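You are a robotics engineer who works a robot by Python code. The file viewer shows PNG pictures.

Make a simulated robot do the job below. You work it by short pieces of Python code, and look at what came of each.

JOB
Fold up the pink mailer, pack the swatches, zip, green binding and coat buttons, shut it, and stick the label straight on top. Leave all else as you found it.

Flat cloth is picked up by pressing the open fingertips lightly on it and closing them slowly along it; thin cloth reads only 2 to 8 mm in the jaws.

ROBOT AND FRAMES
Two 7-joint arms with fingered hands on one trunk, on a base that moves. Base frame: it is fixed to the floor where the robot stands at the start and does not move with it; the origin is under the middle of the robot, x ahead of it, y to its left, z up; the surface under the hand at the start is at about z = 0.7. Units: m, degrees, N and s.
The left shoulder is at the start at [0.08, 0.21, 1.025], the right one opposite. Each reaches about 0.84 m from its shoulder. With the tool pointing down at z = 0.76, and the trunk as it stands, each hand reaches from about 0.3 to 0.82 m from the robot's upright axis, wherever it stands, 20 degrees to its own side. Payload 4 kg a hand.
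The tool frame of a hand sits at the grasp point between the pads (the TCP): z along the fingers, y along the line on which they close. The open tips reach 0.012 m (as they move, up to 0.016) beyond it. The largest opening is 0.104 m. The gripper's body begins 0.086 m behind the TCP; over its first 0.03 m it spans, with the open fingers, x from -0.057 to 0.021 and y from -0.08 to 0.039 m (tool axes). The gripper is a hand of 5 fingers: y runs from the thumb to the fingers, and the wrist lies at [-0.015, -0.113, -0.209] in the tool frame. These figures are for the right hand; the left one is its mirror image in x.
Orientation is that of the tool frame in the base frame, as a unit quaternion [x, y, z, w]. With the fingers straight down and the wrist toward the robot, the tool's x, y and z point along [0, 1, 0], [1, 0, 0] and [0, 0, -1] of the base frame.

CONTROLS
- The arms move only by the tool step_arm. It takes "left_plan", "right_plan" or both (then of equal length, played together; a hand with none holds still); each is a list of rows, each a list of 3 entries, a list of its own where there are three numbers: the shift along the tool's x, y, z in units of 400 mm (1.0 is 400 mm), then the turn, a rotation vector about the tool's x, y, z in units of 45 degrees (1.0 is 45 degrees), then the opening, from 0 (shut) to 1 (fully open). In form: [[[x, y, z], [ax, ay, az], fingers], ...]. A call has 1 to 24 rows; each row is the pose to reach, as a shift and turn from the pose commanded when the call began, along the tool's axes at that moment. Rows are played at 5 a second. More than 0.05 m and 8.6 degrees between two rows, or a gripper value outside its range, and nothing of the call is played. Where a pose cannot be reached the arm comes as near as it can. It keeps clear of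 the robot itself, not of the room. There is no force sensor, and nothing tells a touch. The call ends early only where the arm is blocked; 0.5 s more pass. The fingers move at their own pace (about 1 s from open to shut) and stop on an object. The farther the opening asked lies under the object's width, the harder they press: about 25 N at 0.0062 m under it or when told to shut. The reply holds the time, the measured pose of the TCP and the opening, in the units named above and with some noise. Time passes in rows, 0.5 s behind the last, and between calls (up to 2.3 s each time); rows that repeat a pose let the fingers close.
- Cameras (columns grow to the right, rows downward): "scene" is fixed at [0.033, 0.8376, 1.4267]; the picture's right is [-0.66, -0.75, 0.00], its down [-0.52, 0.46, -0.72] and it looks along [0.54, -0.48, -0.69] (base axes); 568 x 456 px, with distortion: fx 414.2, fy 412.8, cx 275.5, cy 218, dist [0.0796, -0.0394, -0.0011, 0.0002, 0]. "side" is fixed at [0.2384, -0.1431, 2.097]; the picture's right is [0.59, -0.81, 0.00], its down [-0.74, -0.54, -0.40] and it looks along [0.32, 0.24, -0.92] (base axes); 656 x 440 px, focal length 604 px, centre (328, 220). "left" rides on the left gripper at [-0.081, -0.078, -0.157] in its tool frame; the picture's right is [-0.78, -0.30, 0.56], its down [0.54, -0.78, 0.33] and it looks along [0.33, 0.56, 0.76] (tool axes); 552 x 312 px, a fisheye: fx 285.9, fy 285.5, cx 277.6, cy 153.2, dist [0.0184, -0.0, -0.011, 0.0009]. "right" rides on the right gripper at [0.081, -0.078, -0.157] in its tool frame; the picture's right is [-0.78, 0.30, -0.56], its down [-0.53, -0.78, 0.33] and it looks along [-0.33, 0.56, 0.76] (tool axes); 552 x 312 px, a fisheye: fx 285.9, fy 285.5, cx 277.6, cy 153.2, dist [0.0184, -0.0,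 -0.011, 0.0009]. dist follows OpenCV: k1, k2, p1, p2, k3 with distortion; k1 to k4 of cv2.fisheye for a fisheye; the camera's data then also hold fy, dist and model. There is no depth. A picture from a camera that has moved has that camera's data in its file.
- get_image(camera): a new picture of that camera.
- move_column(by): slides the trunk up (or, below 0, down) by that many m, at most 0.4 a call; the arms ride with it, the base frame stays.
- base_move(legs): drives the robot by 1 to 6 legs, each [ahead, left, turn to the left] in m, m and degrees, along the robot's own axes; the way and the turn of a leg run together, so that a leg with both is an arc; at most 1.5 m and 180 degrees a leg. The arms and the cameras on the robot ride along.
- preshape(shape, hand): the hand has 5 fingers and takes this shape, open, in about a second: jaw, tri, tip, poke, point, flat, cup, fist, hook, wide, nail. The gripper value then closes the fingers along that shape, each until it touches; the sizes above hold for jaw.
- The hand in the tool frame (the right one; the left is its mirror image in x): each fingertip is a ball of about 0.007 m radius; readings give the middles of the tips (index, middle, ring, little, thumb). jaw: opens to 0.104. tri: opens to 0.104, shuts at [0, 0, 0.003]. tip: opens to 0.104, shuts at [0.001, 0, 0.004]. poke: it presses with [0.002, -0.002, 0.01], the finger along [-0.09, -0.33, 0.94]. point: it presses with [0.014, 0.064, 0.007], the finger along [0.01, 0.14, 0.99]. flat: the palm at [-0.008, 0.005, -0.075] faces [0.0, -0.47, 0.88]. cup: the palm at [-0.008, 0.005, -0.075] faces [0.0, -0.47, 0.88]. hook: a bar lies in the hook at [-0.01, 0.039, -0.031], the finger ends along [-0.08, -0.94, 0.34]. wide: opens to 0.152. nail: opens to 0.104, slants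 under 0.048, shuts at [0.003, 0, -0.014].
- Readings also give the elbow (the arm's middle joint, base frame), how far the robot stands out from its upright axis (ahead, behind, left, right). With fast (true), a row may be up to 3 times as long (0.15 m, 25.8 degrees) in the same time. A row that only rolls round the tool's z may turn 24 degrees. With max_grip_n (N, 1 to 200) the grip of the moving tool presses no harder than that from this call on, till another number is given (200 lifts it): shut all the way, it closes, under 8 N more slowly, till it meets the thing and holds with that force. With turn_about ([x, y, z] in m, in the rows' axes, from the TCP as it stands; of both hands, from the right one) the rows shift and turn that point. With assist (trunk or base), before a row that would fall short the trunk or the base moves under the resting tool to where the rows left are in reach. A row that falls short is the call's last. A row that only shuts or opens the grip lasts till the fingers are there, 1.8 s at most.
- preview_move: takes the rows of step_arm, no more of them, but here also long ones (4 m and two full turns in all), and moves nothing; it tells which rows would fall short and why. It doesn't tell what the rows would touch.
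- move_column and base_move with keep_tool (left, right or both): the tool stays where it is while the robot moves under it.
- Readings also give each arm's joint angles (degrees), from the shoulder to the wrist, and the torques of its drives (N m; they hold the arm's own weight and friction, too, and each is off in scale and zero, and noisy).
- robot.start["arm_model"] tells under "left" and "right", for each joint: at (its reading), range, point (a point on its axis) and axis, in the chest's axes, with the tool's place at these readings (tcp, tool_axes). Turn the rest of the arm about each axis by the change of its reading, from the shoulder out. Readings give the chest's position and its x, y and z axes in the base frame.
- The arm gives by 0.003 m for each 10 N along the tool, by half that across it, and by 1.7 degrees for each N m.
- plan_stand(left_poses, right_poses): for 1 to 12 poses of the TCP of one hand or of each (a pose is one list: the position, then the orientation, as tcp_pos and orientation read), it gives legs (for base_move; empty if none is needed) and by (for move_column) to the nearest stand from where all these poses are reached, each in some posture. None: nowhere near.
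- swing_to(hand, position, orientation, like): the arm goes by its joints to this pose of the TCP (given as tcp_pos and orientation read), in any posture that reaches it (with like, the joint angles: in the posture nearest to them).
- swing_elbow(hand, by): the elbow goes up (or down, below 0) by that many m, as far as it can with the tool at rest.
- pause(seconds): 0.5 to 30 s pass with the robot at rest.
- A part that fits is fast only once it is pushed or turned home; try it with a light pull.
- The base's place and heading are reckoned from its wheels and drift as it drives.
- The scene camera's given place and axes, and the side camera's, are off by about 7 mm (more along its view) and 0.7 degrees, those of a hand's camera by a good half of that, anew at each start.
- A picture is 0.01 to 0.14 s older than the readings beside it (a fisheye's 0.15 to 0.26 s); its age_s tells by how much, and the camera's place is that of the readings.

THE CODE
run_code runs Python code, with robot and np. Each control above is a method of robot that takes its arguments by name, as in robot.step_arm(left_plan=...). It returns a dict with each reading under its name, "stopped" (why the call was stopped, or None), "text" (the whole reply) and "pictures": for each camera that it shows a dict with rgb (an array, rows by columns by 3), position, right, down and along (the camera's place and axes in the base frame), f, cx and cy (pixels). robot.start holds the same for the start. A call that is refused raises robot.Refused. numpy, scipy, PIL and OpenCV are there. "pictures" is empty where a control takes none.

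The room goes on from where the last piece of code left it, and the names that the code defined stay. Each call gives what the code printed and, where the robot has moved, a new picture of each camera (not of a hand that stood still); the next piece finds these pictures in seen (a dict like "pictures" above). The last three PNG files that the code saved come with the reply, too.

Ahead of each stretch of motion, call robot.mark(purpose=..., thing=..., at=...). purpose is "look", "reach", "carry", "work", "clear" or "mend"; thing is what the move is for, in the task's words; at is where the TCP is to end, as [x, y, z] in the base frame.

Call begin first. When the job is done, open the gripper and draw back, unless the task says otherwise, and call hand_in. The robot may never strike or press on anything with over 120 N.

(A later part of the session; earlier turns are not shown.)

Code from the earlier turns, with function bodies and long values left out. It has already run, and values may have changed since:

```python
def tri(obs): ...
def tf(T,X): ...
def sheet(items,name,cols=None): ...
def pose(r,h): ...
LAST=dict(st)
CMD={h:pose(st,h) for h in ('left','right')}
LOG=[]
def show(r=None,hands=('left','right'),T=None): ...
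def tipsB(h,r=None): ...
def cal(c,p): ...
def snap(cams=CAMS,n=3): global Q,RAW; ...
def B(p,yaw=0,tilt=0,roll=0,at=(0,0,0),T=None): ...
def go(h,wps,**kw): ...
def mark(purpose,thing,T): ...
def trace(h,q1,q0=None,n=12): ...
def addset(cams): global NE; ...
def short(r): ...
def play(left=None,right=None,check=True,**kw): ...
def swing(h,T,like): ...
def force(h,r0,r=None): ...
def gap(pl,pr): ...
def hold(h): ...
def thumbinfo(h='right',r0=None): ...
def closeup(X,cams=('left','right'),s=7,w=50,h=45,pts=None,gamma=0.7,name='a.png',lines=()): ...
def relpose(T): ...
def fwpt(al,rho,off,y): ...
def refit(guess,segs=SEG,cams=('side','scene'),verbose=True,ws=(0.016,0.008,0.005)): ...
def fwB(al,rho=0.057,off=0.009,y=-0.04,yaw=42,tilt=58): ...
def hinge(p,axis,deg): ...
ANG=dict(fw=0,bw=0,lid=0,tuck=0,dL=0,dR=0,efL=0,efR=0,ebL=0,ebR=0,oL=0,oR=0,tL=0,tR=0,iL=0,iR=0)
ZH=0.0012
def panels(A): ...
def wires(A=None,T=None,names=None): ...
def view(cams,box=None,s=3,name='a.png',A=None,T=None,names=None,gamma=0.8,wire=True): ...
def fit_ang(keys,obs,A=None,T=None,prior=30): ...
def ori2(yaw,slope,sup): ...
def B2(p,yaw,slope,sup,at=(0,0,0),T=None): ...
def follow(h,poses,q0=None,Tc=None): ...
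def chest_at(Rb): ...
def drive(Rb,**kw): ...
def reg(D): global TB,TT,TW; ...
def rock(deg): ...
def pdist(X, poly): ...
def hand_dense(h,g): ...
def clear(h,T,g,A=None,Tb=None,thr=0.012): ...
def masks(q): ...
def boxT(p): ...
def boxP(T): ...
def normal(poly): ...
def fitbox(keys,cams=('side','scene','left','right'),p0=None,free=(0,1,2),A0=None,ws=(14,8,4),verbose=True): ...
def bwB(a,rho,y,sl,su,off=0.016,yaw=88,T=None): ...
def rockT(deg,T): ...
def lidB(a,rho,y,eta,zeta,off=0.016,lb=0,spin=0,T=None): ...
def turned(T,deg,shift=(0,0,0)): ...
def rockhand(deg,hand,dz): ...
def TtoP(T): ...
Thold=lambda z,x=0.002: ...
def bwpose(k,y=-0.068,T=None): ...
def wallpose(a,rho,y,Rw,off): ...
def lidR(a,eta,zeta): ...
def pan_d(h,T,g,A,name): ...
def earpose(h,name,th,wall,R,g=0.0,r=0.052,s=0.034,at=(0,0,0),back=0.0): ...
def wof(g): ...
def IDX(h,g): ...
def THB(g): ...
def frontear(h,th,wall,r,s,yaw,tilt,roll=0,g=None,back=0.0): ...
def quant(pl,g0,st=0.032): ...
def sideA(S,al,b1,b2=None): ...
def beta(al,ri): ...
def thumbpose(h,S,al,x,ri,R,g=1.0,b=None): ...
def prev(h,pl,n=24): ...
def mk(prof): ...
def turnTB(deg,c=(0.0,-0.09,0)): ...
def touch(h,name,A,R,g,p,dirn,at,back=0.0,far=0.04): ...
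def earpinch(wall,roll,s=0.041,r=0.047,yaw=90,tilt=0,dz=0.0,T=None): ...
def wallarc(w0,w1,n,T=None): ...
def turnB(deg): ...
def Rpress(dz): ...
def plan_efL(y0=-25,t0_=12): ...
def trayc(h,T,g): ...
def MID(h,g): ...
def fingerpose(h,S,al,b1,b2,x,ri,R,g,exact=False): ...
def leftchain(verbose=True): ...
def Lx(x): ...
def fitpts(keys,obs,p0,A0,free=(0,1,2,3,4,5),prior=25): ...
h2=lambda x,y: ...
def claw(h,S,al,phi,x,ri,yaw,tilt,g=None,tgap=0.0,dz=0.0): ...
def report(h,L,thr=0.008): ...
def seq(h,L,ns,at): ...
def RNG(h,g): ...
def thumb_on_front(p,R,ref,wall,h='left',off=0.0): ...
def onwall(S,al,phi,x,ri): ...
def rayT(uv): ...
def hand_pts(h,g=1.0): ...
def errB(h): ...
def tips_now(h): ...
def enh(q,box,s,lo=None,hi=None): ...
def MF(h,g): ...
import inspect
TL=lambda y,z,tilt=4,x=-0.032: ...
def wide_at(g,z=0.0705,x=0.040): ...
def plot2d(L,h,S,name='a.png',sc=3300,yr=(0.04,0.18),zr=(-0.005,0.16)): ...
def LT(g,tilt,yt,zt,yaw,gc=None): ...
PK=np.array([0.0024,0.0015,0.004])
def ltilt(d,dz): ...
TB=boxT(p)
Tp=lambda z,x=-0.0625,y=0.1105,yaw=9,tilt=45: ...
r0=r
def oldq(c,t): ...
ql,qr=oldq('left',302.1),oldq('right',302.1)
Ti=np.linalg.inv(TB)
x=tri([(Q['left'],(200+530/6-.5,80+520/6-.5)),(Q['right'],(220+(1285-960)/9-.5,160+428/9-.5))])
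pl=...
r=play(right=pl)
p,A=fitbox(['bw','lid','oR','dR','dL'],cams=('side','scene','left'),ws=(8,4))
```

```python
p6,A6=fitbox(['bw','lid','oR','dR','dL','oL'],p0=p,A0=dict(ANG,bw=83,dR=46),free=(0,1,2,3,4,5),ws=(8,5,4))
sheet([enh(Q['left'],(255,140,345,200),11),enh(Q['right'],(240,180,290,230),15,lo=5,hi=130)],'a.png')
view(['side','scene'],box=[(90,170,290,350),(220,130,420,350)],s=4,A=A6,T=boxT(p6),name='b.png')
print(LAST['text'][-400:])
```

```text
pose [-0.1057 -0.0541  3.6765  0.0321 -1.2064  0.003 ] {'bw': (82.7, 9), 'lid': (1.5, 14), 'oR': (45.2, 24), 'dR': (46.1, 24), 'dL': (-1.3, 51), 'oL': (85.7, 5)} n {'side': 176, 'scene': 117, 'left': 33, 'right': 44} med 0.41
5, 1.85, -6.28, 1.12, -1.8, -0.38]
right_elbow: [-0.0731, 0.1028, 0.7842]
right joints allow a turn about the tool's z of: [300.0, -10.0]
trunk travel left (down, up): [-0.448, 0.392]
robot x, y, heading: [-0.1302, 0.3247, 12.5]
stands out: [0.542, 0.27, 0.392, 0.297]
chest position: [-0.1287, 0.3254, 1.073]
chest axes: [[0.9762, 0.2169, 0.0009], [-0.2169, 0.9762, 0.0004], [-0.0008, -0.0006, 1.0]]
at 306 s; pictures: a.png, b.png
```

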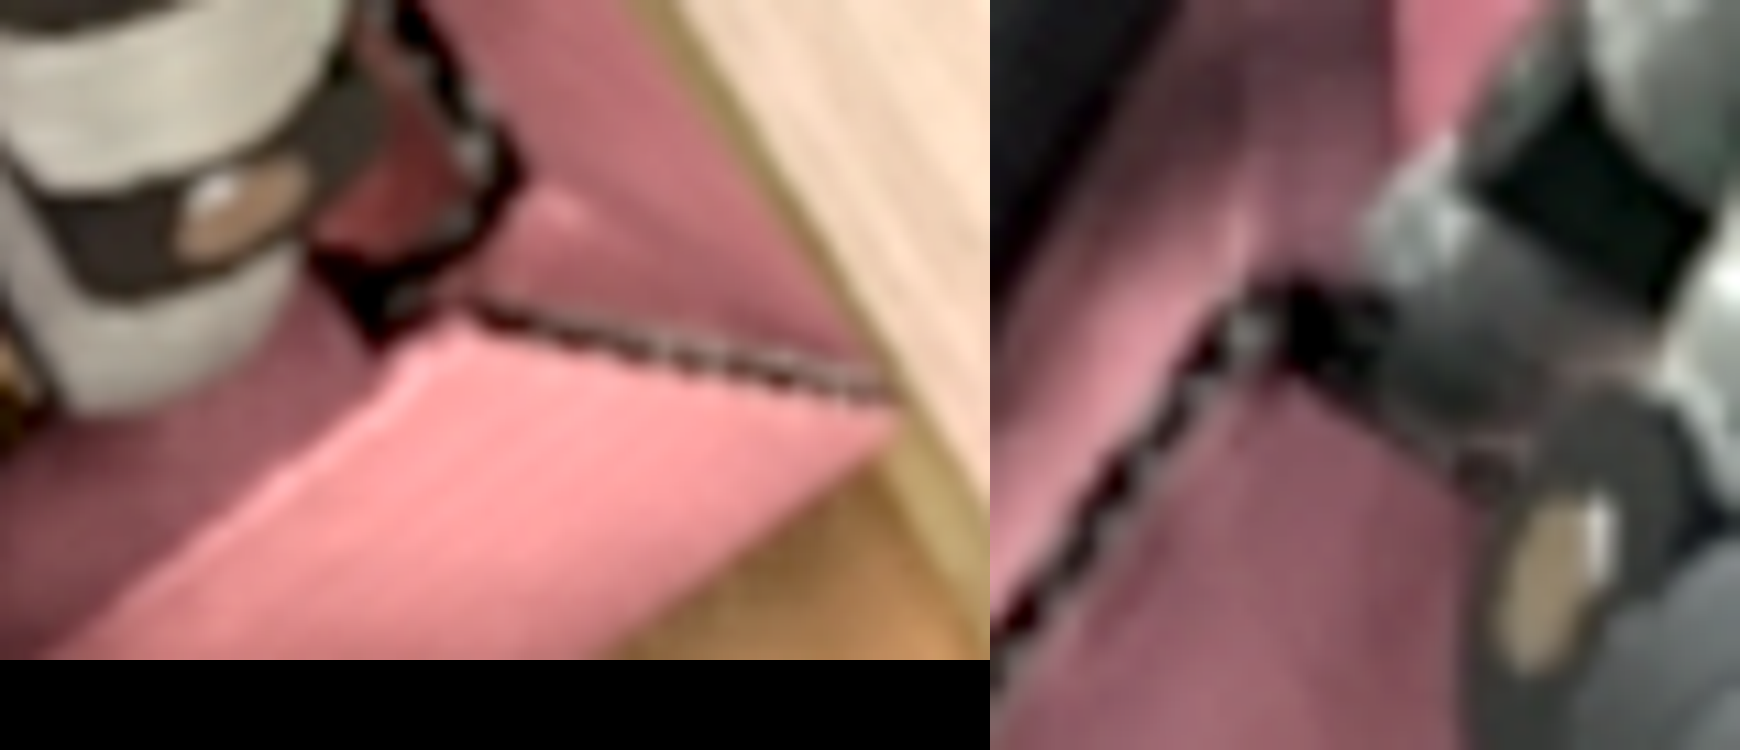

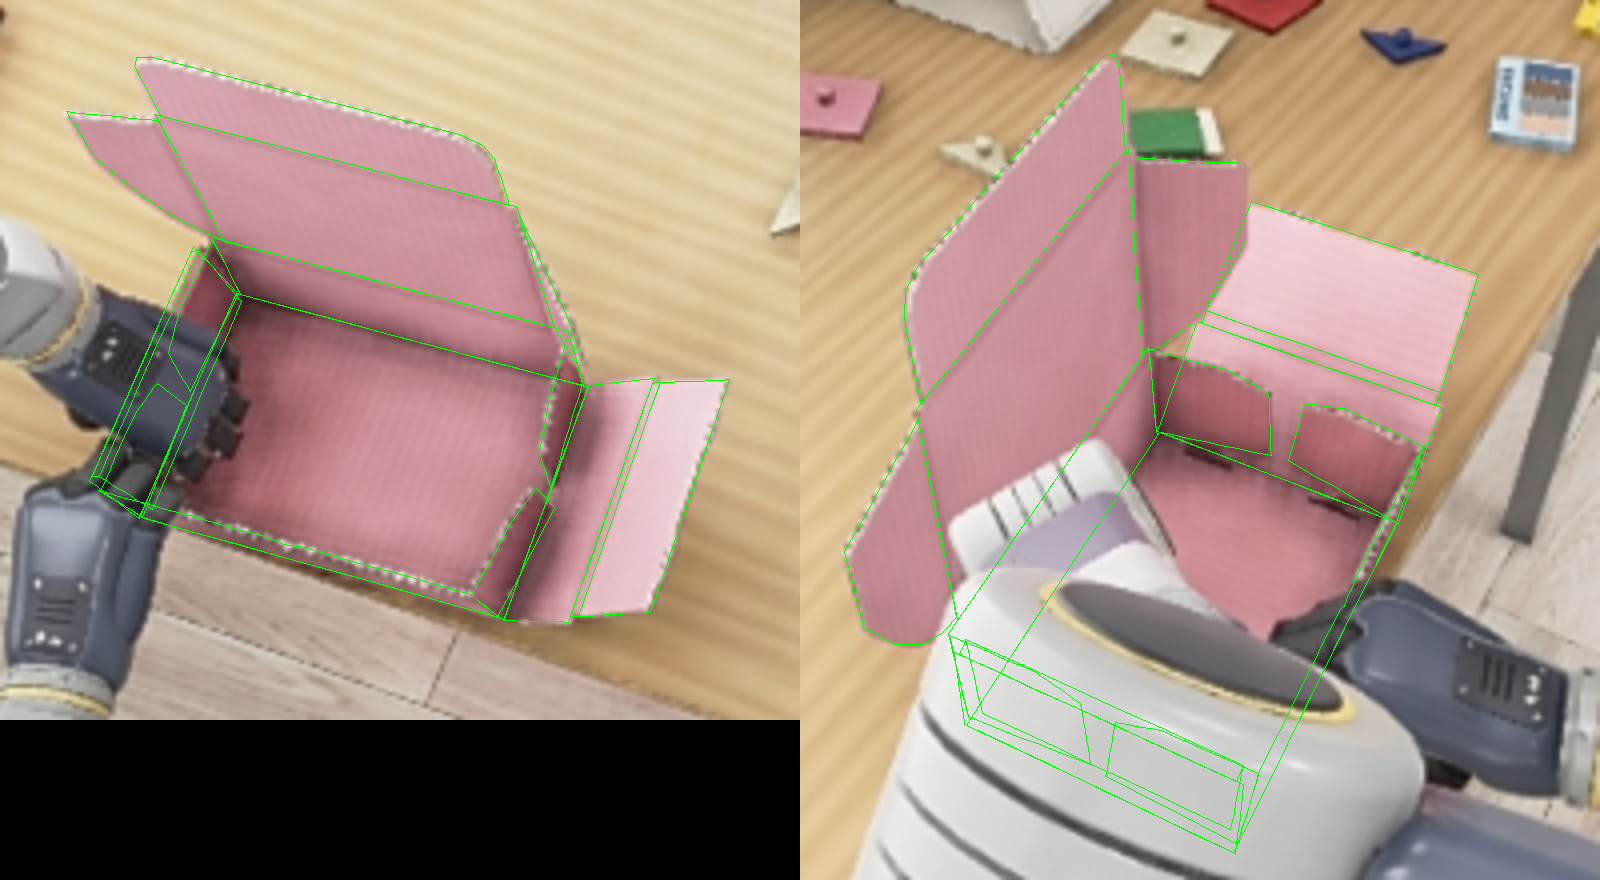

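```python
for r_ in LOG:
    for h in ('left','right'):
        w=r_.get(h+'_grip_width')
        if w is not None and w<0.013 and r_.get(h+'_shape') in ('jaw','tri','tip'):
            t_=np.array(r_[h+'_fingertips']); print(r_['t'],h,r_[h+'_shape'],w,(t_[:3,1]-t_[4,1]).round(4),(t_[:3,2]-t_[4,2]).round(4))
print(set(l.split(':')[0] for r_ in LOG for l in r_['text'].split('\n')))
```

```text
71.0 right jaw 0.0 [0.0045 0.0053 0.0074] [ 0.0017  0.002  -0.0004]
72.0 right jaw 0.0 [0.0037 0.004  0.0051] [0.0025 0.0042 0.0006]
73.9 right jaw 0.0 [0.0013 0.0033 0.003 ] [0.0025 0.0025 0.0006]
82.0 right jaw 0.0 [-0.0044  0.0034  0.0011] [0.0028 0.0041 0.0013]
85.4 right jaw 0.0 [-0.0044  0.0034  0.0011] [0.0028 0.0041 0.0013]
90.9 right jaw 0.0 [-0.0044  0.0034  0.0011] [0.0028 0.0041 0.0013]
95.2 right jaw 0.0 [-0.0044  0.0034  0.0011] [0.0028 0.0041 0.0013]
101.5 left jaw 0.0054 [0.0242 0.0171 0.016 ] [-0.0003  0.002  -0.0016]
101.5 right jaw 0.0 [-0.0034  0.0032  0.0021] [0.0025 0.0041 0.001 ]
103.5 left jaw 0.0024 [0.0145 0.0105 0.0082] [ 0.0005  0.0025 -0.0021]
103.5 right jaw 0.0 [-0.0034  0.0032  0.0021] [0.0025 0.0041 0.001 ]
105.5 left jaw 0.0017 [0.0134 0.0075 0.0045] [ 0.0001  0.0009 -0.0047]
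105.5 right jaw 0.0 [-0.0034  0.0032  0.0021] [0.0025 0.0041 0.001 ]
107.8 left jaw 0.0007 [0.0119 0.0118 0.0116] [-0.0014  0.0018 -0.0038]
107.8 right jaw 0.0 [-0.0034  0.0032  0.0021] [0.0025 0.0041 0.001 ]
108.3 left jaw 0.0021 [0.014  0.0119 0.0115] [ 0.0005  0.0032 -0.0011]
108.3 right jaw 0.0 [-0.0034  0.0032  0.0021] [0.0025 0.0041 0.001 ]
110.7 left jaw 0.0021 [0.0125 0.012  0.0102] [-0.0018  0.0014 -0.0036]
110.7 right jaw 0.0 [-0.0034  0.0032  0.0021] [0.0025 0.0041 0.001 ]
113.8 right jaw 0.0 [-0.0034  0.0032  0.0021] [0.0025 0.0041 0.001 ]
116.9 right jaw 0.0 [-0.0034  0.0032  0.0021] [0.0025 0.0041 0.001 ]
119.0 right jaw 0.0 [-0.0034  0.0032  0.0021] [0.0025 0.0041 0.001 ]
120.3 right jaw 0.0 [-0.0034  0.0032  0.0021] [0.0025 0.0041 0.001 ]
123.1 right jaw 0.0 [-0.0034  0.0032  0.0021] [0.0025 0.0041 0.001 ]
127.1 right jaw 0.0 [-0.0034  0.0032  0.0021] [0.0025 0.0041 0.001 ]
128.5 right jaw 0.0 [-0.0034  0.0032  0.0021] [0.0025 0.0041 0.001 ]
133.8 right jaw 0.0 [-0.0034  0.0032  0.0021] [0.0025 0.0041 0.001 ]
137.7 right jaw 0.0 [-0.0029  0.0041  0.003 ] [0.002  0.0047 0.0016]
144.2 right jaw 0.0 [-0.0032  0.0051  0.0021] [0.0021 0.0053 0.0016]
147.5 right jaw 0.0 [-0.0032  0.0051  0.0021] [0.0021 0.0053 0.0016]
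178.6 right jaw 0.0 [0.0123 0.0129 0.0133] [ 0.0018  0.0008 -0.0013]
182.1 left jaw 0.0002 [0.0047 0.0027 0.0047] [ 0.0023  0.0016 -0.0001]
182.1 right jaw 0.0 [0.0122 0.0124 0.0115] [ 0.0019  0.0004 -0.0023]
185.9 left jaw 0.0002 [-0.0079 -0.0046 -0.0043] [0.0037 0.0039 0.0027]
185.9 right jaw 0.0 [0.0123 0.0121 0.0101] [ 0.002   0.0011 -0.003 ]
188.6 left jaw 0.0002 [-0.0098 -0.0065 -0.0054] [0.0055 0.0077 0.0034]
188.6 right jaw 0.0 [0.0113 0.0123 0.0121] [ 0.0015  0.0017 -0.0015]
194.5 left jaw 0.0002 [-0.0089 -0.0069 -0.0058] [0.0047 0.0061 0.0018]
194.5 right jaw 0.0 [0.0113 0.0114 0.0107] [ 0.0016  0.002  -0.0028]
199.9 left jaw 0.0002 [-0.0091 -0.0085 -0.0089] [0.0064 0.0067 0.0034]
199.9 right jaw 0.0 [0.0124 0.0129 0.0116] [ 0.002   0.0012 -0.0018]
201.0 left jaw 0.0002 [-0.0088 -0.0086 -0.0058] [0.0048 0.005  0.0011]
201.0 right jaw 0.0 [0.0124 0.0129 0.0116] [ 0.002   0.0012 -0.0018]
202.7 left jaw 0.0002 [-0.0086 -0.008  -0.0056] [0.006  0.0061 0.0023]
202.7 right jaw 0.0 [0.0124 0.0129 0.0119] [ 0.002   0.0012 -0.0023]
206.9 right jaw 0.0 [0.0105 0.0126 0.0122] [ 0.0018  0.0012 -0.0025]
210.1 right jaw 0.0 [0.0123 0.0126 0.0117] [ 0.0013  0.0012 -0.0035]
212.5 right jaw 0.0 [0.0123 0.0126 0.0117] [ 0.0013  0.0012 -0.0035]
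214.6 right jaw 0.0 [0.0123 0.0129 0.012 ] [ 0.0013  0.001  -0.004 ]
218.7 right jaw 0.0 [0.0124 0.013  0.0121] [ 0.0018  0.0015 -0.0035]
225.8 right jaw 0.0 [0.0124 0.013  0.0122] [ 0.0018  0.0015 -0.0022]
230.5 right jaw 0.0 [0.0116 0.0137 0.0126] [ 0.0015  0.0006 -0.0034]
235.3 right jaw 0.0 [0.0104 0.0113 0.0114] [ 0.001   0.0001 -0.0039]
238.3 right jaw 0.0 [0.0135 0.0101 0.0097] [-0.0011 -0.0045 -0.0047]
241.9 right jaw 0.0 [0.0119 0.0092 0.0082] [-0.0005 -0.0039 -0.0049]
246.8 right jaw 0.0 [0.0131 0.0088 0.0069] [ 0.0007 -0.0021 -0.0042]
249.3 right jaw 0.0 [0.0131 0.0087 0.0069] [ 0.0007 -0.0012 -0.0042]
251.0 right jaw 0.0 [0.0131 0.0095 0.0069] [ 0.0007 -0.0024 -0.0042]
256.3 right jaw 0.0 [0.0131 0.0103 0.0069] [ 0.0007 -0.0027 -0.0042]
258.8 right jaw 0.0 [0.013  0.0097 0.0068] [ 0.0007 -0.0021 -0.0042]
260.9 right jaw 0.0 [0.013  0.0097 0.0068] [ 0.0007 -0.0021 -0.0042]
262.3 right jaw 0.0 [0.013  0.0097 0.0068] [ 0.0007 -0.0021 -0.0042]
265.6 right jaw 0.0 [0.0123 0.0097 0.0068] [ 0.0016 -0.0021 -0.0042]
271.2 right jaw 0.0 [0.0123 0.0097 0.0068] [ 0.0016 -0.0021 -0.0042]
272.6 right jaw 0.0 [0.0123 0.0097 0.0068] [ 0.0016 -0.0021 -0.0042]
291.0 left jaw 0.0124 [0.0193 0.0183 0.0163] [ 0.0016  0.0025 -0.0019]
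292.6 left jaw 0.0125 [0.0193 0.0174 0.0164] [ 0.0016  0.0019 -0.0022]
294.3 left jaw 0.0119 [0.0182 0.0174 0.0158] [ 0.0019  0.0027 -0.0015]
295.7 left jaw 0.0117 [0.0182 0.0174 0.0158] [ 0.0019  0.0027 -0.0015]
297.2 left jaw 0.0111 [0.02   0.0185 0.0176] [ 0.0015  0.0012 -0.0019]
298.9 left jaw 0.0109 [0.0204 0.0187 0.0179] [ 0.002   0.0018 -0.0022]
300.2 left jaw 0.011 [0.0203 0.018  0.0157] [ 0.0007 -0.0003 -0.0045]
302.1 left jaw 0.0107 [0.0201 0.0186 0.0164] [ 0.0012  0.0002 -0.0043]
304.0 left jaw 0.0103 [0.0199 0.0192 0.0161] [ 0.001   0.0004 -0.0038]
304.7 left jaw 0.0104 [0.0197 0.0191 0.017 ] [ 0.0007  0.0001 -0.0019]
306.3 left jaw 0.0102 [0.0217 0.0206 0.0202] [ 0.0009  0.0013 -0.0025]
{'left_orientation', 'left_shape', 'left_grip_width', 'trunk travel left (down, up)', 'chest position', 'right_tcp_pos', "left joints allow a turn about the tool's z of", 'left_fingertips', 'right hand out of reach, approached as far as the arm can', 'left_tcp_pos', 'left_elbow', 'left_joint angles', 'chest axes', 'left_joint torques', 'right_elbow', 'right_joint angles', 't', "right joints allow a turn about the tool's z of", 'right_orientation', 'right_shape', 'right_fingertips', 'right_joint torques', 'robot x, y, heading', 'stands out', 'right_grip_width'}
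at 306 s; pictures: none, as the robot has not moved
```

```python
pl=[(Tp(z,x=x,y=y,tilt=t_),0) for x,y,z,t_ in ((-0.061,0.111,0.068,45),(-0.064,0.110,0.080,45),(-0.069,0.105,0.094,43),(-0.076,0.088,0.105,39),(-0.082,0.066,0.110,35),(-0.085,0.052,0.112,33))]
Tb0=np.linalg.inv(TB)@CMD['left']; print(Tb0.round(3))
Tl=lambda y,z,tilt: B((-0.031,y,z),-96,tilt)
print((np.linalg.inv(TB)@Tl(0.118,0.021,-13)).round(3))
Lp=[(CMD['left'],0.0)]*3+[(Tl(0.117,0.023,-11),0.10),(Tl(0.1145,0.025,-8),0.14),(Tl(0.112,0.026,-5),0.18),(Tl(0.110,0.026,-3),0.22),(Tl(0.1085,0.026,-2),0.255)]
mark('work','pink mailer',Lp[-1][0])
r=play(Lp,pl,max_grip_n=200); show(); print(tipsB('left').round(4),r['left_fingertips'])
snap(n=6); sheet([enh(Q['right'],(110,120,240,250),7),enh(Q['side'],(105,225,185,315),10)],'a.png')
```

```text
[[ 0.992 -0.121  0.021 -0.032]
 [-0.123 -0.967  0.224  0.118]
 [-0.007 -0.225 -0.974  0.021]
 [ 0.     0.     0.     1.   ]]
[[ 0.995 -0.102  0.024 -0.031]
 [-0.105 -0.969  0.224  0.118]
 [ 0.    -0.225 -0.974  0.021]
 [ 0.     0.     0.     1.   ]]
t 308.3 stopped None ["left joints allow a turn about the tool's z of: [170.0, -30.0]", "right joints allow a turn about the tool's z of: [80.0, -300.0]"]
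  left tcp [-0.0318  0.1081  0.0271] err mm [-0.8 -0.4  1.1] deg 0.2 w 0.0269 q [  27   96 -126   82  -38   34  112] tau [-0.5 13.   5.1  0.2  0.4 -0.3  0. ]
  right tcp [-0.0875  0.0482  0.1159] err mm [ 0.5 -0.9  1.3] deg 0.3 w 0.0 q [ -5 -11 -30 125 -25 -48  19] tau [-0.4  2.7 -0.1  5.4 -0.4  1.1  0.1]
[[-0.0396  0.0879  0.0224]
 [-0.0224  0.0876  0.0221]
 [-0.0069  0.0851  0.0261]
 [ 0.0071  0.0801  0.0387]
 [-0.0293  0.1286  0.0256]] [[-0.0056, 0.021, 0.0039], [0.0115, 0.0195, 0.0043], [0.0272, 0.0202, 0.0003], [0.0417, 0.0232, -0.0123], [0.0002, -0.0206, 0.0022]]
at 308 s; pictures: scene, right, left, side, a.png
```

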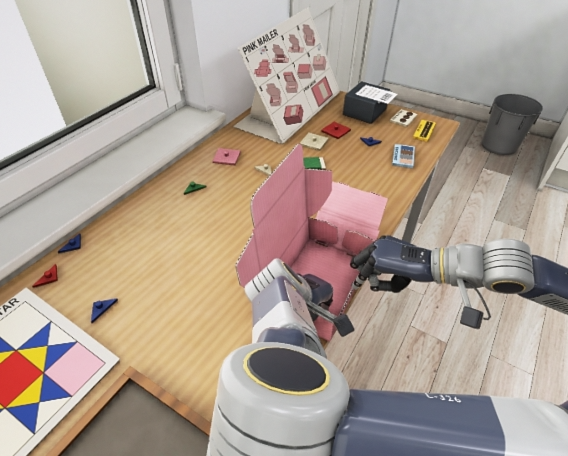

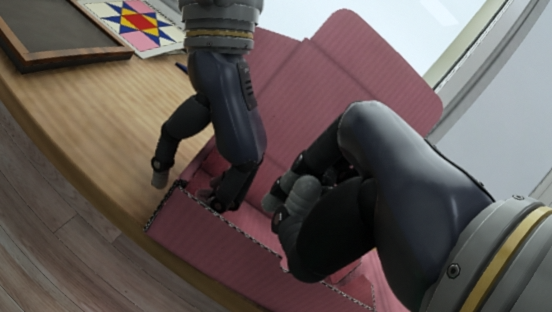

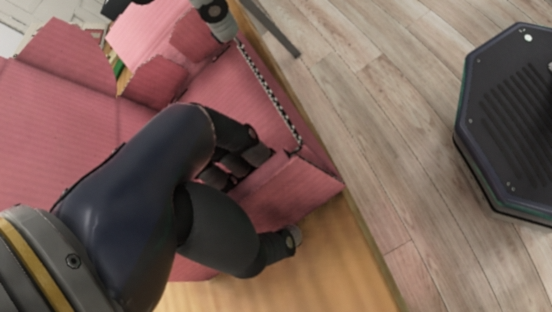

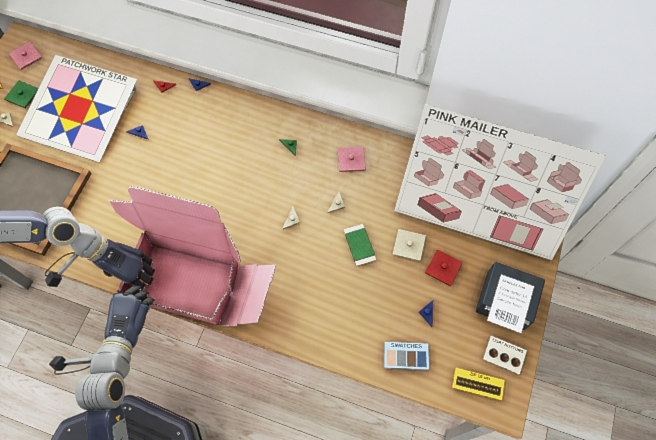

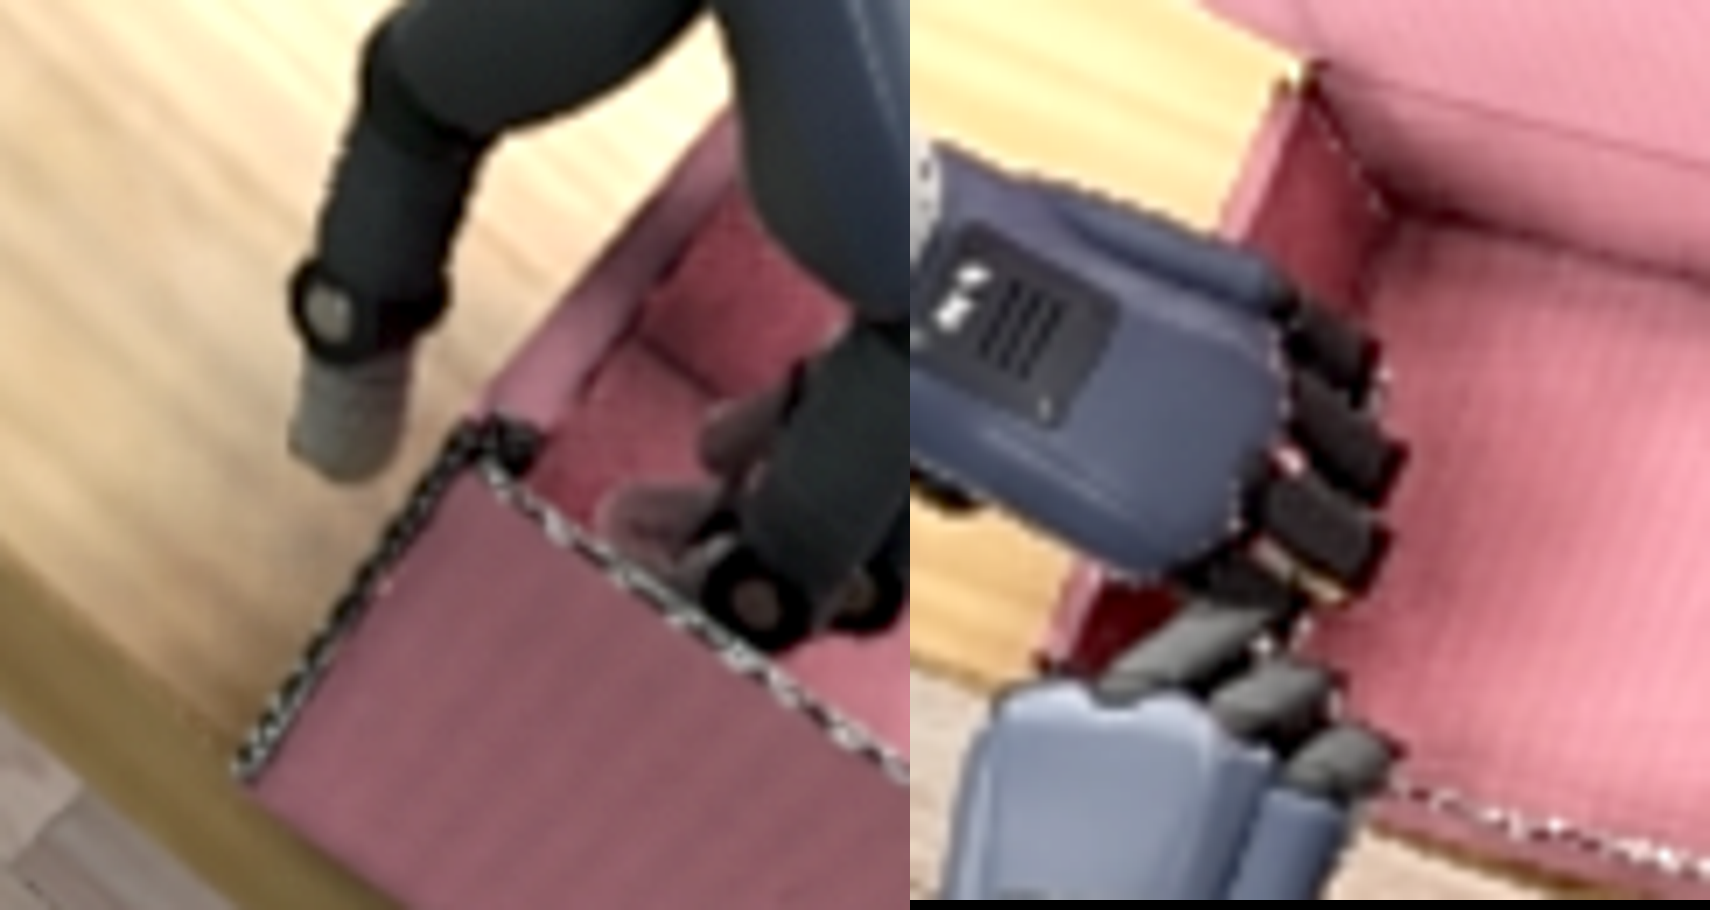

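```python
import linecache
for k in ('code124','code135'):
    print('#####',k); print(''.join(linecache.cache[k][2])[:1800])
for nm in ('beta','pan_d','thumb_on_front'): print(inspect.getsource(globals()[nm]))
snap(n=5); ANG.update(oL=90,tL=62,iL=117)
p,A=fitbox(['bw','lid','oR','dR','dL'],p0=[-0.1056,-0.056,4.2,0,0,0],ws=(10,6,4))
view(['side','scene'],box=[(90,170,290,350),(220,130,420,350)],s=4,A=A,T=boxT(p),name='b.png')
view(['left'],box=[(0,0,400,312)],s=3,A=A,T=boxT(p),name='a.png')
```

```text
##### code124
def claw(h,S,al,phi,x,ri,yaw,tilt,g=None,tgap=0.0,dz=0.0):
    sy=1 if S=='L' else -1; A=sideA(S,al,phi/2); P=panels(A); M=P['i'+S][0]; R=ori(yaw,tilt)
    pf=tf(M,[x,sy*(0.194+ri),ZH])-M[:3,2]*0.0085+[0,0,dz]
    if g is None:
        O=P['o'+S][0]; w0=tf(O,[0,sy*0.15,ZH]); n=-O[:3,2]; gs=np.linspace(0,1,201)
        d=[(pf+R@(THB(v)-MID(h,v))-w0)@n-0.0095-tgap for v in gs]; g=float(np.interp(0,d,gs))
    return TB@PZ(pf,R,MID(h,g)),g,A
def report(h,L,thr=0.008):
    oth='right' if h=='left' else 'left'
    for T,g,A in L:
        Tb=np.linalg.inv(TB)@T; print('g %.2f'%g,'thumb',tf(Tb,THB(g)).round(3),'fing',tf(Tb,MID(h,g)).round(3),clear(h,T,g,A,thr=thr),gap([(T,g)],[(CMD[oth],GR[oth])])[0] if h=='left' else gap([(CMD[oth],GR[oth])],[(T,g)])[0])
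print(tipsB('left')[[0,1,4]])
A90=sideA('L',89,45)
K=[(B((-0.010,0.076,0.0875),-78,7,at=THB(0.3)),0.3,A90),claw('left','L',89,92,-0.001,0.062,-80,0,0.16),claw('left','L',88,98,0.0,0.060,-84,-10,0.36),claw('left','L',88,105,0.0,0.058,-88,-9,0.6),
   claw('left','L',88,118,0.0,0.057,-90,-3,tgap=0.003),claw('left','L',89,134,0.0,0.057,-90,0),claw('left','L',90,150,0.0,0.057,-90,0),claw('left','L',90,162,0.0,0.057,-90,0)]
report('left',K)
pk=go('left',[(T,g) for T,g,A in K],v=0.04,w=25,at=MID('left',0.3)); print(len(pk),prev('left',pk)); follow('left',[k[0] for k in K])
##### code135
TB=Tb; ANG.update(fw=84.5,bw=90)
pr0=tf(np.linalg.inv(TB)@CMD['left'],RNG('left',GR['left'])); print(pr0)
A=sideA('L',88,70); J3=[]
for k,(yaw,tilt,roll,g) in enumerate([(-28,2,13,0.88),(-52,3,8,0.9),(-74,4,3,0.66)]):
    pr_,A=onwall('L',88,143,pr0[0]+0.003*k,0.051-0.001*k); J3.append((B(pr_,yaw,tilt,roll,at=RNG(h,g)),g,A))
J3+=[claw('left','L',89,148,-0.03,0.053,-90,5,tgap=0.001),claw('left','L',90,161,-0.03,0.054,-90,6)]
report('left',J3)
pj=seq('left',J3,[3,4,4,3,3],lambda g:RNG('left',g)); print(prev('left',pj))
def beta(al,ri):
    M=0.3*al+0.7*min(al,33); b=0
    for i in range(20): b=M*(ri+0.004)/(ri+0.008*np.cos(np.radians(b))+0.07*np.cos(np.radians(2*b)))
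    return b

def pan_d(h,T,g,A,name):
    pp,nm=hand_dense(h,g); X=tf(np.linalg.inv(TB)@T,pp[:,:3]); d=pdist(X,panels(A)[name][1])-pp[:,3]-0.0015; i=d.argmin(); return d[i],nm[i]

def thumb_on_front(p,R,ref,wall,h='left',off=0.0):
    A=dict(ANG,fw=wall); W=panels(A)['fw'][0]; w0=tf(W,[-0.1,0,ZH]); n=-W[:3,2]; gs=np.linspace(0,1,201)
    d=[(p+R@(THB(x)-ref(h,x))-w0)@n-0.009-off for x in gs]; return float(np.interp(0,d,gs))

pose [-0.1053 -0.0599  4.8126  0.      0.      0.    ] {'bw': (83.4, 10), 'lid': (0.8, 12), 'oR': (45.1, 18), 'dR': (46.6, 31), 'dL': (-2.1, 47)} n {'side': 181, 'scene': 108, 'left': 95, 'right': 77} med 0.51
at 308 s; pictures: b.png, a.png
```

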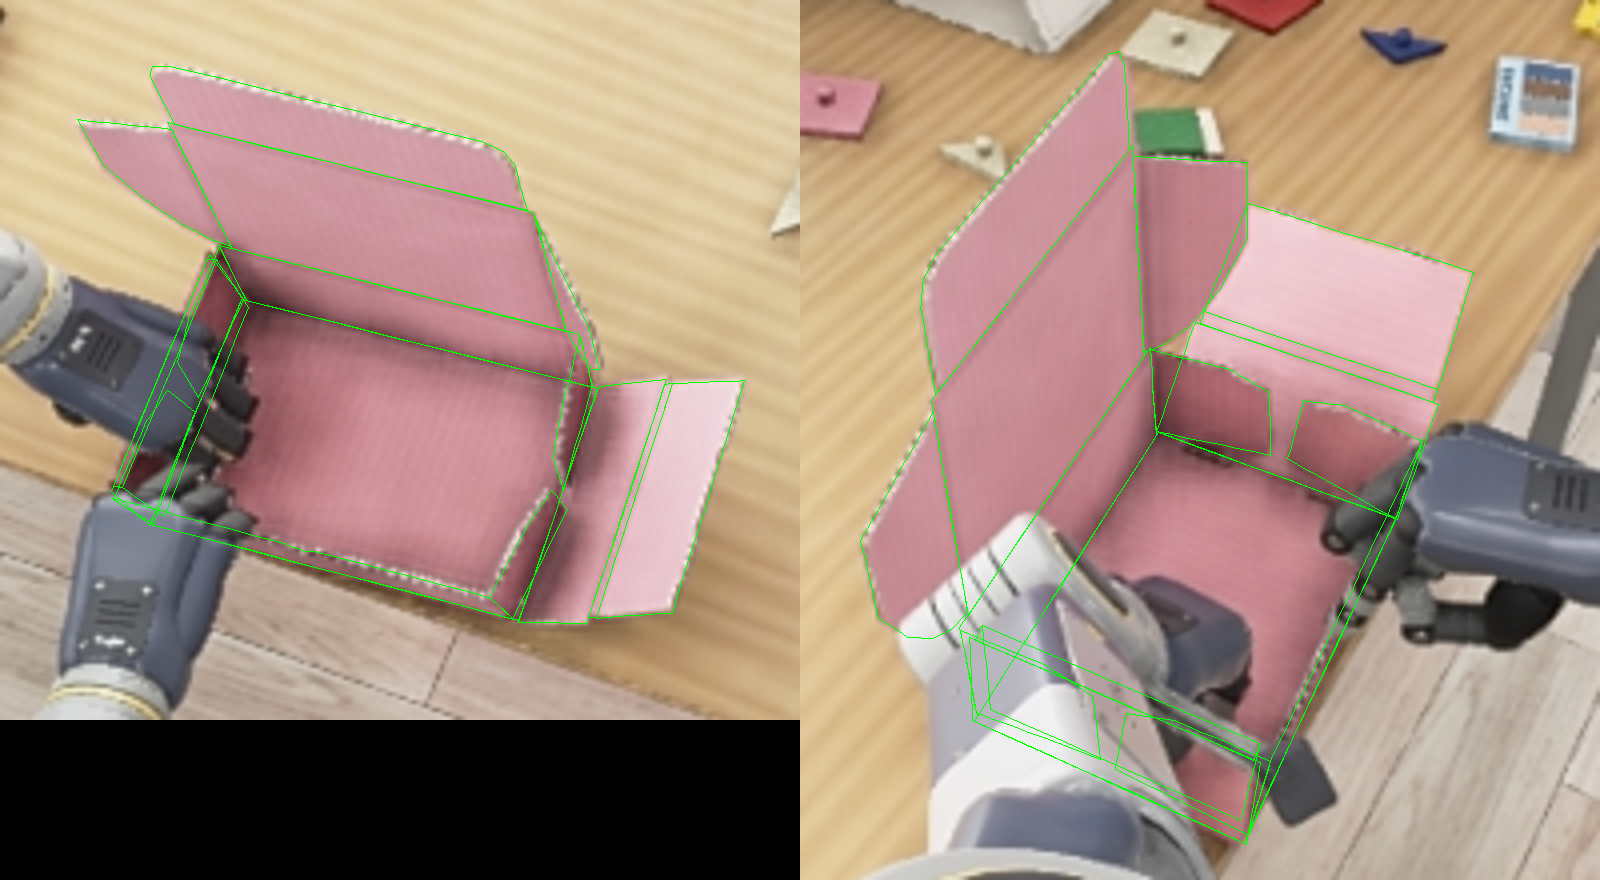

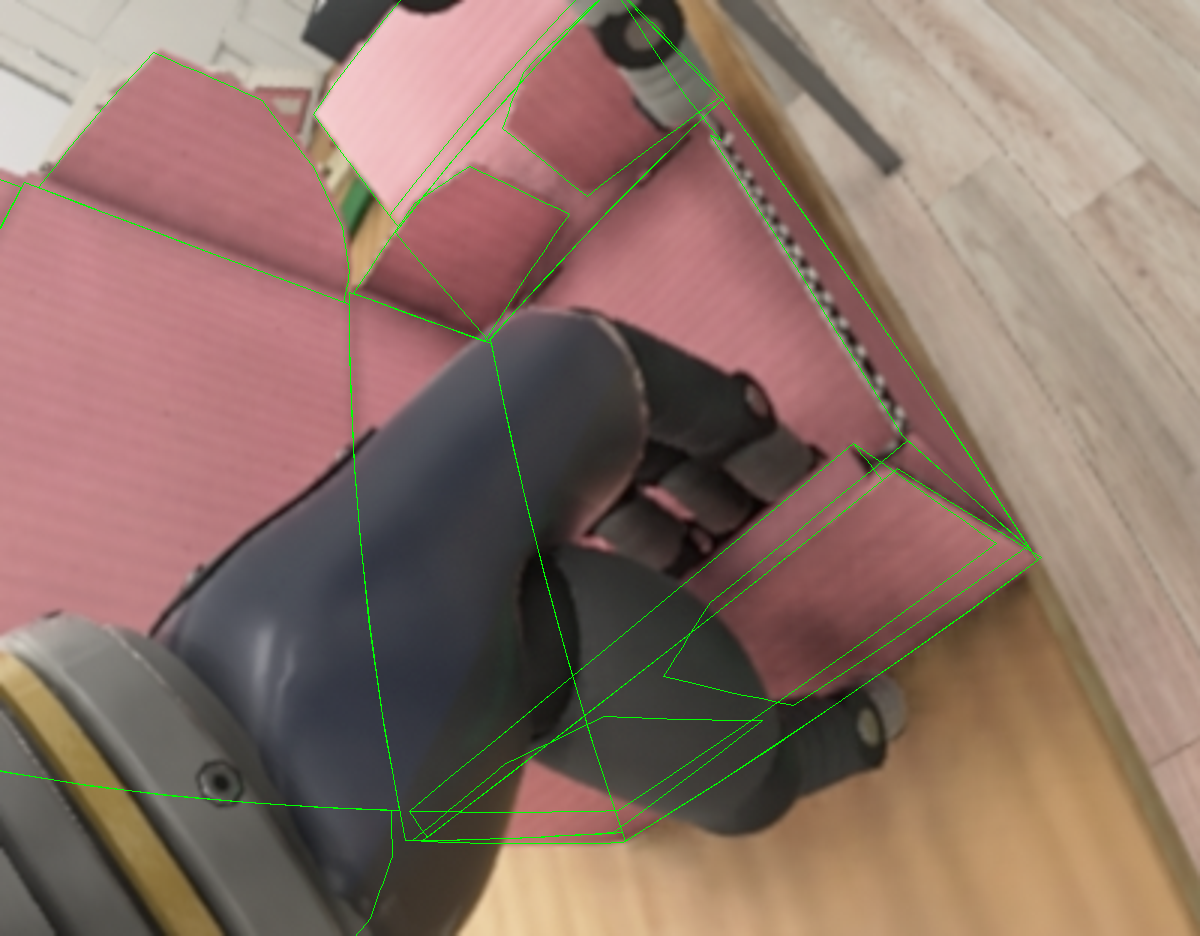

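```python
TB=boxT(p); ANG.update(bw=83.4,lid=0.8,dR=46.5,dL=-2,oR=45,ebR=85,efR=81)
print(tipsB('left').round(4))
HL=lambda z,y=0.038,g=0.88,tilt=-16: (B((-0.022,y,z),-92,tilt,-4,at=MID('left',g)),g)
Lw=[HL(0.022,0.068,0.56,-9),HL(0.016,0.041,0.88,-15),HL(0.0035)]
report('left',[(T,g,ANG) for T,g in Lw]+[HL(0.010)+(ANG,)],thr=0.012)
pl_=go('left',Lw,v=0.06,at=(0,0,0)); print(len(pl_),prev('left',pl_))
def flapA(a,s=0.045,d=0.036):
    M=0.0032*min(46.5-a,23.1-0.3*a); return dict(ANG,dR=a,lid=0.8-max(0,M)/d*np.cos(np.radians(a))*s/0.0048*1.1)
def onflap(A,S='R',s=0.045,d=0.036,off=0.0085):
    M=panels(A)['d'+S][0]; return tf(M,[0.145+s,(1 if S=='L' else -1)*(0.1044+d),ZH])+M[:3,2]*off
Rw=[]
for a,yaw,off in ((46.5,-32,0.025),(46.5,-32,0.0085),(25,-27,0.0085),(0,-20,0.0085),(-29,-12,0.0085)):
    A_=flapA(a); q_=onflap(A_,off=off); Rw.append((B(q_,yaw,58,0,at=PK),0.0,A_)); print(a,round(A_['lid']),q_.round(3),clear('right',Rw[-1][0],0.1,A_,thr=0.012))
pr_=go('right',[(B((-0.035,-0.045,0.122),-15,50,0,at=PK),0)]+[w[:2] for w in Rw],v=0.12,at=PK); print(len(pr_),prev('right',pr_),gap(pl_,[(T,0.1) for T,g in pr_]))
```

```text
[[-0.039   0.0916  0.0224]
 [-0.0218  0.0911  0.0221]
 [-0.0064  0.0885  0.0261]
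 [ 0.0076  0.0834  0.0387]
 [-0.0285  0.1321  0.0256]]
g 0.56 thumb [-0.022  0.14   0.035] fing [-0.022  0.068  0.022] {'floor': (11, '1'), 'efL': (7, '5-6'), 'oL': (1, '5-6'), 'tL': (1, '5-6'), 'iL': (3, '6')} 0.037
g 0.88 thumb [-0.019  0.143  0.045] fing [-0.022  0.041  0.016] {'floor': (5, '1'), 'efL': (7, '5-6'), 'oL': (1, '5-6'), 'tL': (1, '5-6'), 'iL': (1, '5-6'), 'table': (9, '1')} 0.034
g 0.88 thumb [-0.019  0.14   0.034] fing [-0.022  0.038  0.004] {'floor': (-7, '1'), 'efL': (-4, '5-6'), 'oL': (-10, '5-6'), 'tL': (-11, '5-6'), 'iL': (-10, '5-6'), 'table': (-4, '1')} 0.036
g 0.88 thumb [-0.019  0.14   0.041] fing [-0.022  0.038  0.01 ] {'floor': (-1, '1'), 'efL': (1, '5-6'), 'oL': (-5, '5-6'), 'tL': (-5, '5-6'), 'iL': (-5, '5-6'), 'table': (3, '1')} 0.035
5 every row is in reach
46.5 1 [ 0.044 -0.111  0.121] {'dR': (8, '1')}
46.5 1 [ 0.055 -0.123  0.12 ] {'dR': (-8, '1')}
25 -12 [ 0.075 -0.133  0.122] {'dR': (-3, '1')}
0 -20 [ 0.095 -0.14   0.115] {'dR': (-1, '0')}
-29 -25 [ 0.114 -0.14   0.105] {'fw': (7, '13-14'), 'dR': (-1, '0'), 'efR': (9, '13-14')}
16 every row is in reach (np.float64(0.013), 11, 12, 15)
at 308 s; pictures: scene, side
```

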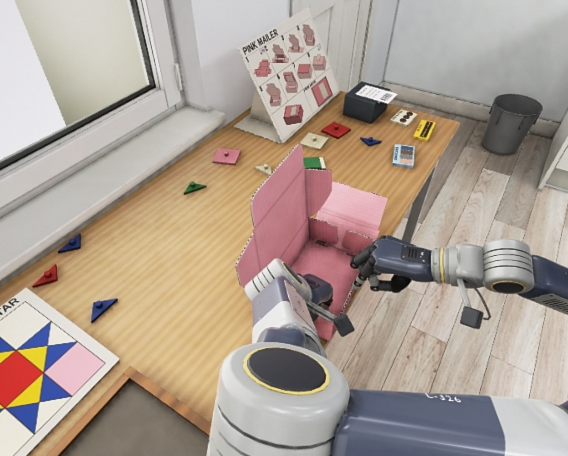

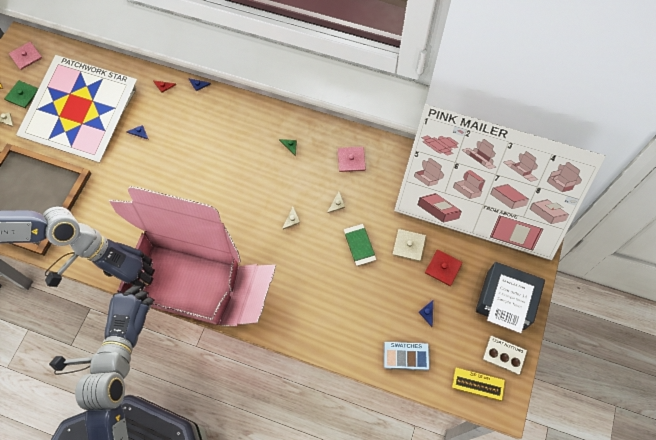

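```python
for tilt in (-8,-14,-20,-26,-32):
    for g,y in ((1.0,0.03),(1.0,0.038),(1.0,0.046),(0.85,0.046),(0.85,0.054)):
        T,_=HL(0.0095,y,g,tilt); c=clear('left',T,g,thr=0.02); print(tilt,g,y,{k:v for k,v in c.items() if k in('oL','tL','iL','table','floor')},tf(np.linalg.inv(TB)@T,THB(g)).round(3))
```

```text
-8 1.0 0.03 {'floor': (-1, '1'), 'oL': (-8, '6'), 'tL': (-8, '6'), 'iL': (-7, '6'), 'table': (2, '1')} [-0.02   0.148  0.028]
-8 1.0 0.038 {'floor': (-1, '1'), 'oL': (-4, '6'), 'tL': (-4, '6'), 'iL': (0, '6'), 'table': (2, '1')} [-0.02   0.156  0.028]
-8 1.0 0.046 {'floor': (-1, '1'), 'oL': (3, '6'), 'tL': (3, '6'), 'iL': (6, '6-12'), 'table': (2, '1')} [-0.02   0.164  0.028]
-8 0.85 0.046 {'floor': (-1, '1'), 'oL': (-7, '6'), 'tL': (-7, '6'), 'iL': (-3, '6'), 'table': (2, '1')} [-0.02   0.148  0.026]
-8 0.85 0.054 {'floor': (-1, '1'), 'oL': (0, '6'), 'tL': (0, '6'), 'iL': (4, '6-12'), 'table': (2, '1')} [-0.02   0.156  0.026]
-14 1.0 0.03 {'floor': (-1, '1'), 'oL': (-4, '5-6'), 'tL': (-5, '5-6'), 'iL': (-4, '5-6'), 'table': (2, '1')} [-0.019  0.145  0.04 ]
-14 1.0 0.038 {'floor': (-1, '1'), 'oL': (-1, '5-6'), 'tL': (-1, '5-6'), 'iL': (-1, '6'), 'table': (2, '1')} [-0.019  0.153  0.04 ]
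-14 1.0 0.046 {'floor': (-1, '1'), 'oL': (3, '6'), 'tL': (3, '6'), 'iL': (5, '6'), 'table': (2, '1')} [-0.019  0.161  0.04 ]
-14 0.85 0.046 {'floor': (-1, '1'), 'oL': (-5, '5-6'), 'tL': (-5, '5-6'), 'iL': (-4, '6'), 'table': (2, '1')} [-0.02   0.146  0.036]
-14 0.85 0.054 {'floor': (-1, '1'), 'oL': (0, '6'), 'tL': (0, '6'), 'iL': (1, '6'), 'table': (2, '1')} [-0.02   0.154  0.036]
-20 1.0 0.03 {'floor': (-1, '1'), 'oL': (1, '5-6'), 'tL': (0, '5-6'), 'iL': (0, '5-6'), 'table': (2, '1')} [-0.018  0.141  0.052]
-20 1.0 0.038 {'floor': (-1, '1'), 'oL': (4, '5-6'), 'tL': (3, '5-6'), 'iL': (3, '5-6'), 'table': (2, '1')} [-0.018  0.149  0.052]
-20 1.0 0.046 {'floor': (-1, '1'), 'oL': (7, '5-6'), 'tL': (6, '6'), 'iL': (6, '6'), 'table': (2, '1')} [-0.018  0.157  0.052]
-20 0.85 0.046 {'floor': (-1, '1'), 'oL': (-1, '5-6'), 'tL': (-2, '5-6'), 'iL': (-2, '5-6'), 'table': (2, '1')} [-0.019  0.143  0.046]
-20 0.85 0.054 {'floor': (-1, '1'), 'oL': (2, '5-6'), 'tL': (2, '5-6'), 'iL': (2, '6'), 'table': (2, '1')} [-0.019  0.151  0.046]
-26 1.0 0.03 {'floor': (-1, '1'), 'oL': (2, '4-5'), 'tL': (2, '4-5'), 'iL': (6, '5-6'), 'table': (2, '1')} [-0.018  0.136  0.063]
-26 1.0 0.038 {'floor': (-1, '1'), 'oL': (8, '4-5'), 'tL': (8, '5-6'), 'iL': (8, '5-6'), 'table': (2, '1')} [-0.018  0.144  0.063]
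-26 1.0 0.046 {'floor': (-1, '1'), 'oL': (11, '5-6'), 'tL': (10, '5-6'), 'iL': (10, '5-6'), 'table': (2, '1')} [-0.018  0.152  0.063]
-26 0.85 0.046 {'floor': (-1, '1'), 'oL': (2, '4-5'), 'tL': (1, '5-6'), 'iL': (1, '5-6'), 'table': (2, '1')} [-0.019  0.138  0.056]
-26 0.85 0.054 {'floor': (-1, '1'), 'oL': (5, '5-6'), 'tL': (4, '5-6'), 'iL': (4, '5-6'), 'table': (2, '1')} [-0.019  0.146  0.056]
-32 1.0 0.03 {'floor': (-1, '1'), 'oL': (3, '4-5'), 'tL': (3, '4-5'), 'iL': (6, '4-5'), 'table': (3, '1')} [-0.017  0.13   0.074]
-32 1.0 0.038 {'floor': (-1, '1'), 'oL': (9, '4-5'), 'tL': (9, '4-5'), 'iL': (11, '4-5'), 'table': (3, '1')} [-0.017  0.138  0.074]
-32 1.0 0.046 {'floor': (-1, '1'), 'oL': (14, '4-5'), 'tL': (14, '4-5'), 'iL': (14, '5-6'), 'table': (3, '1')} [-0.017  0.146  0.074]
-32 0.85 0.046 {'floor': (-1, '1'), 'oL': (1, '4-5'), 'tL': (1, '4-5'), 'iL': (3, '4-5'), 'table': (3, '1')} [-0.018  0.133  0.066]
-32 0.85 0.054 {'floor': (-1, '1'), 'oL': (6, '4-5'), 'tL': (6, '4-5'), 'iL': (8, '5-6'), 'table': (3, '1')} [-0.018  0.141  0.066]
at 308 s; pictures: none, as the robot has not moved
```

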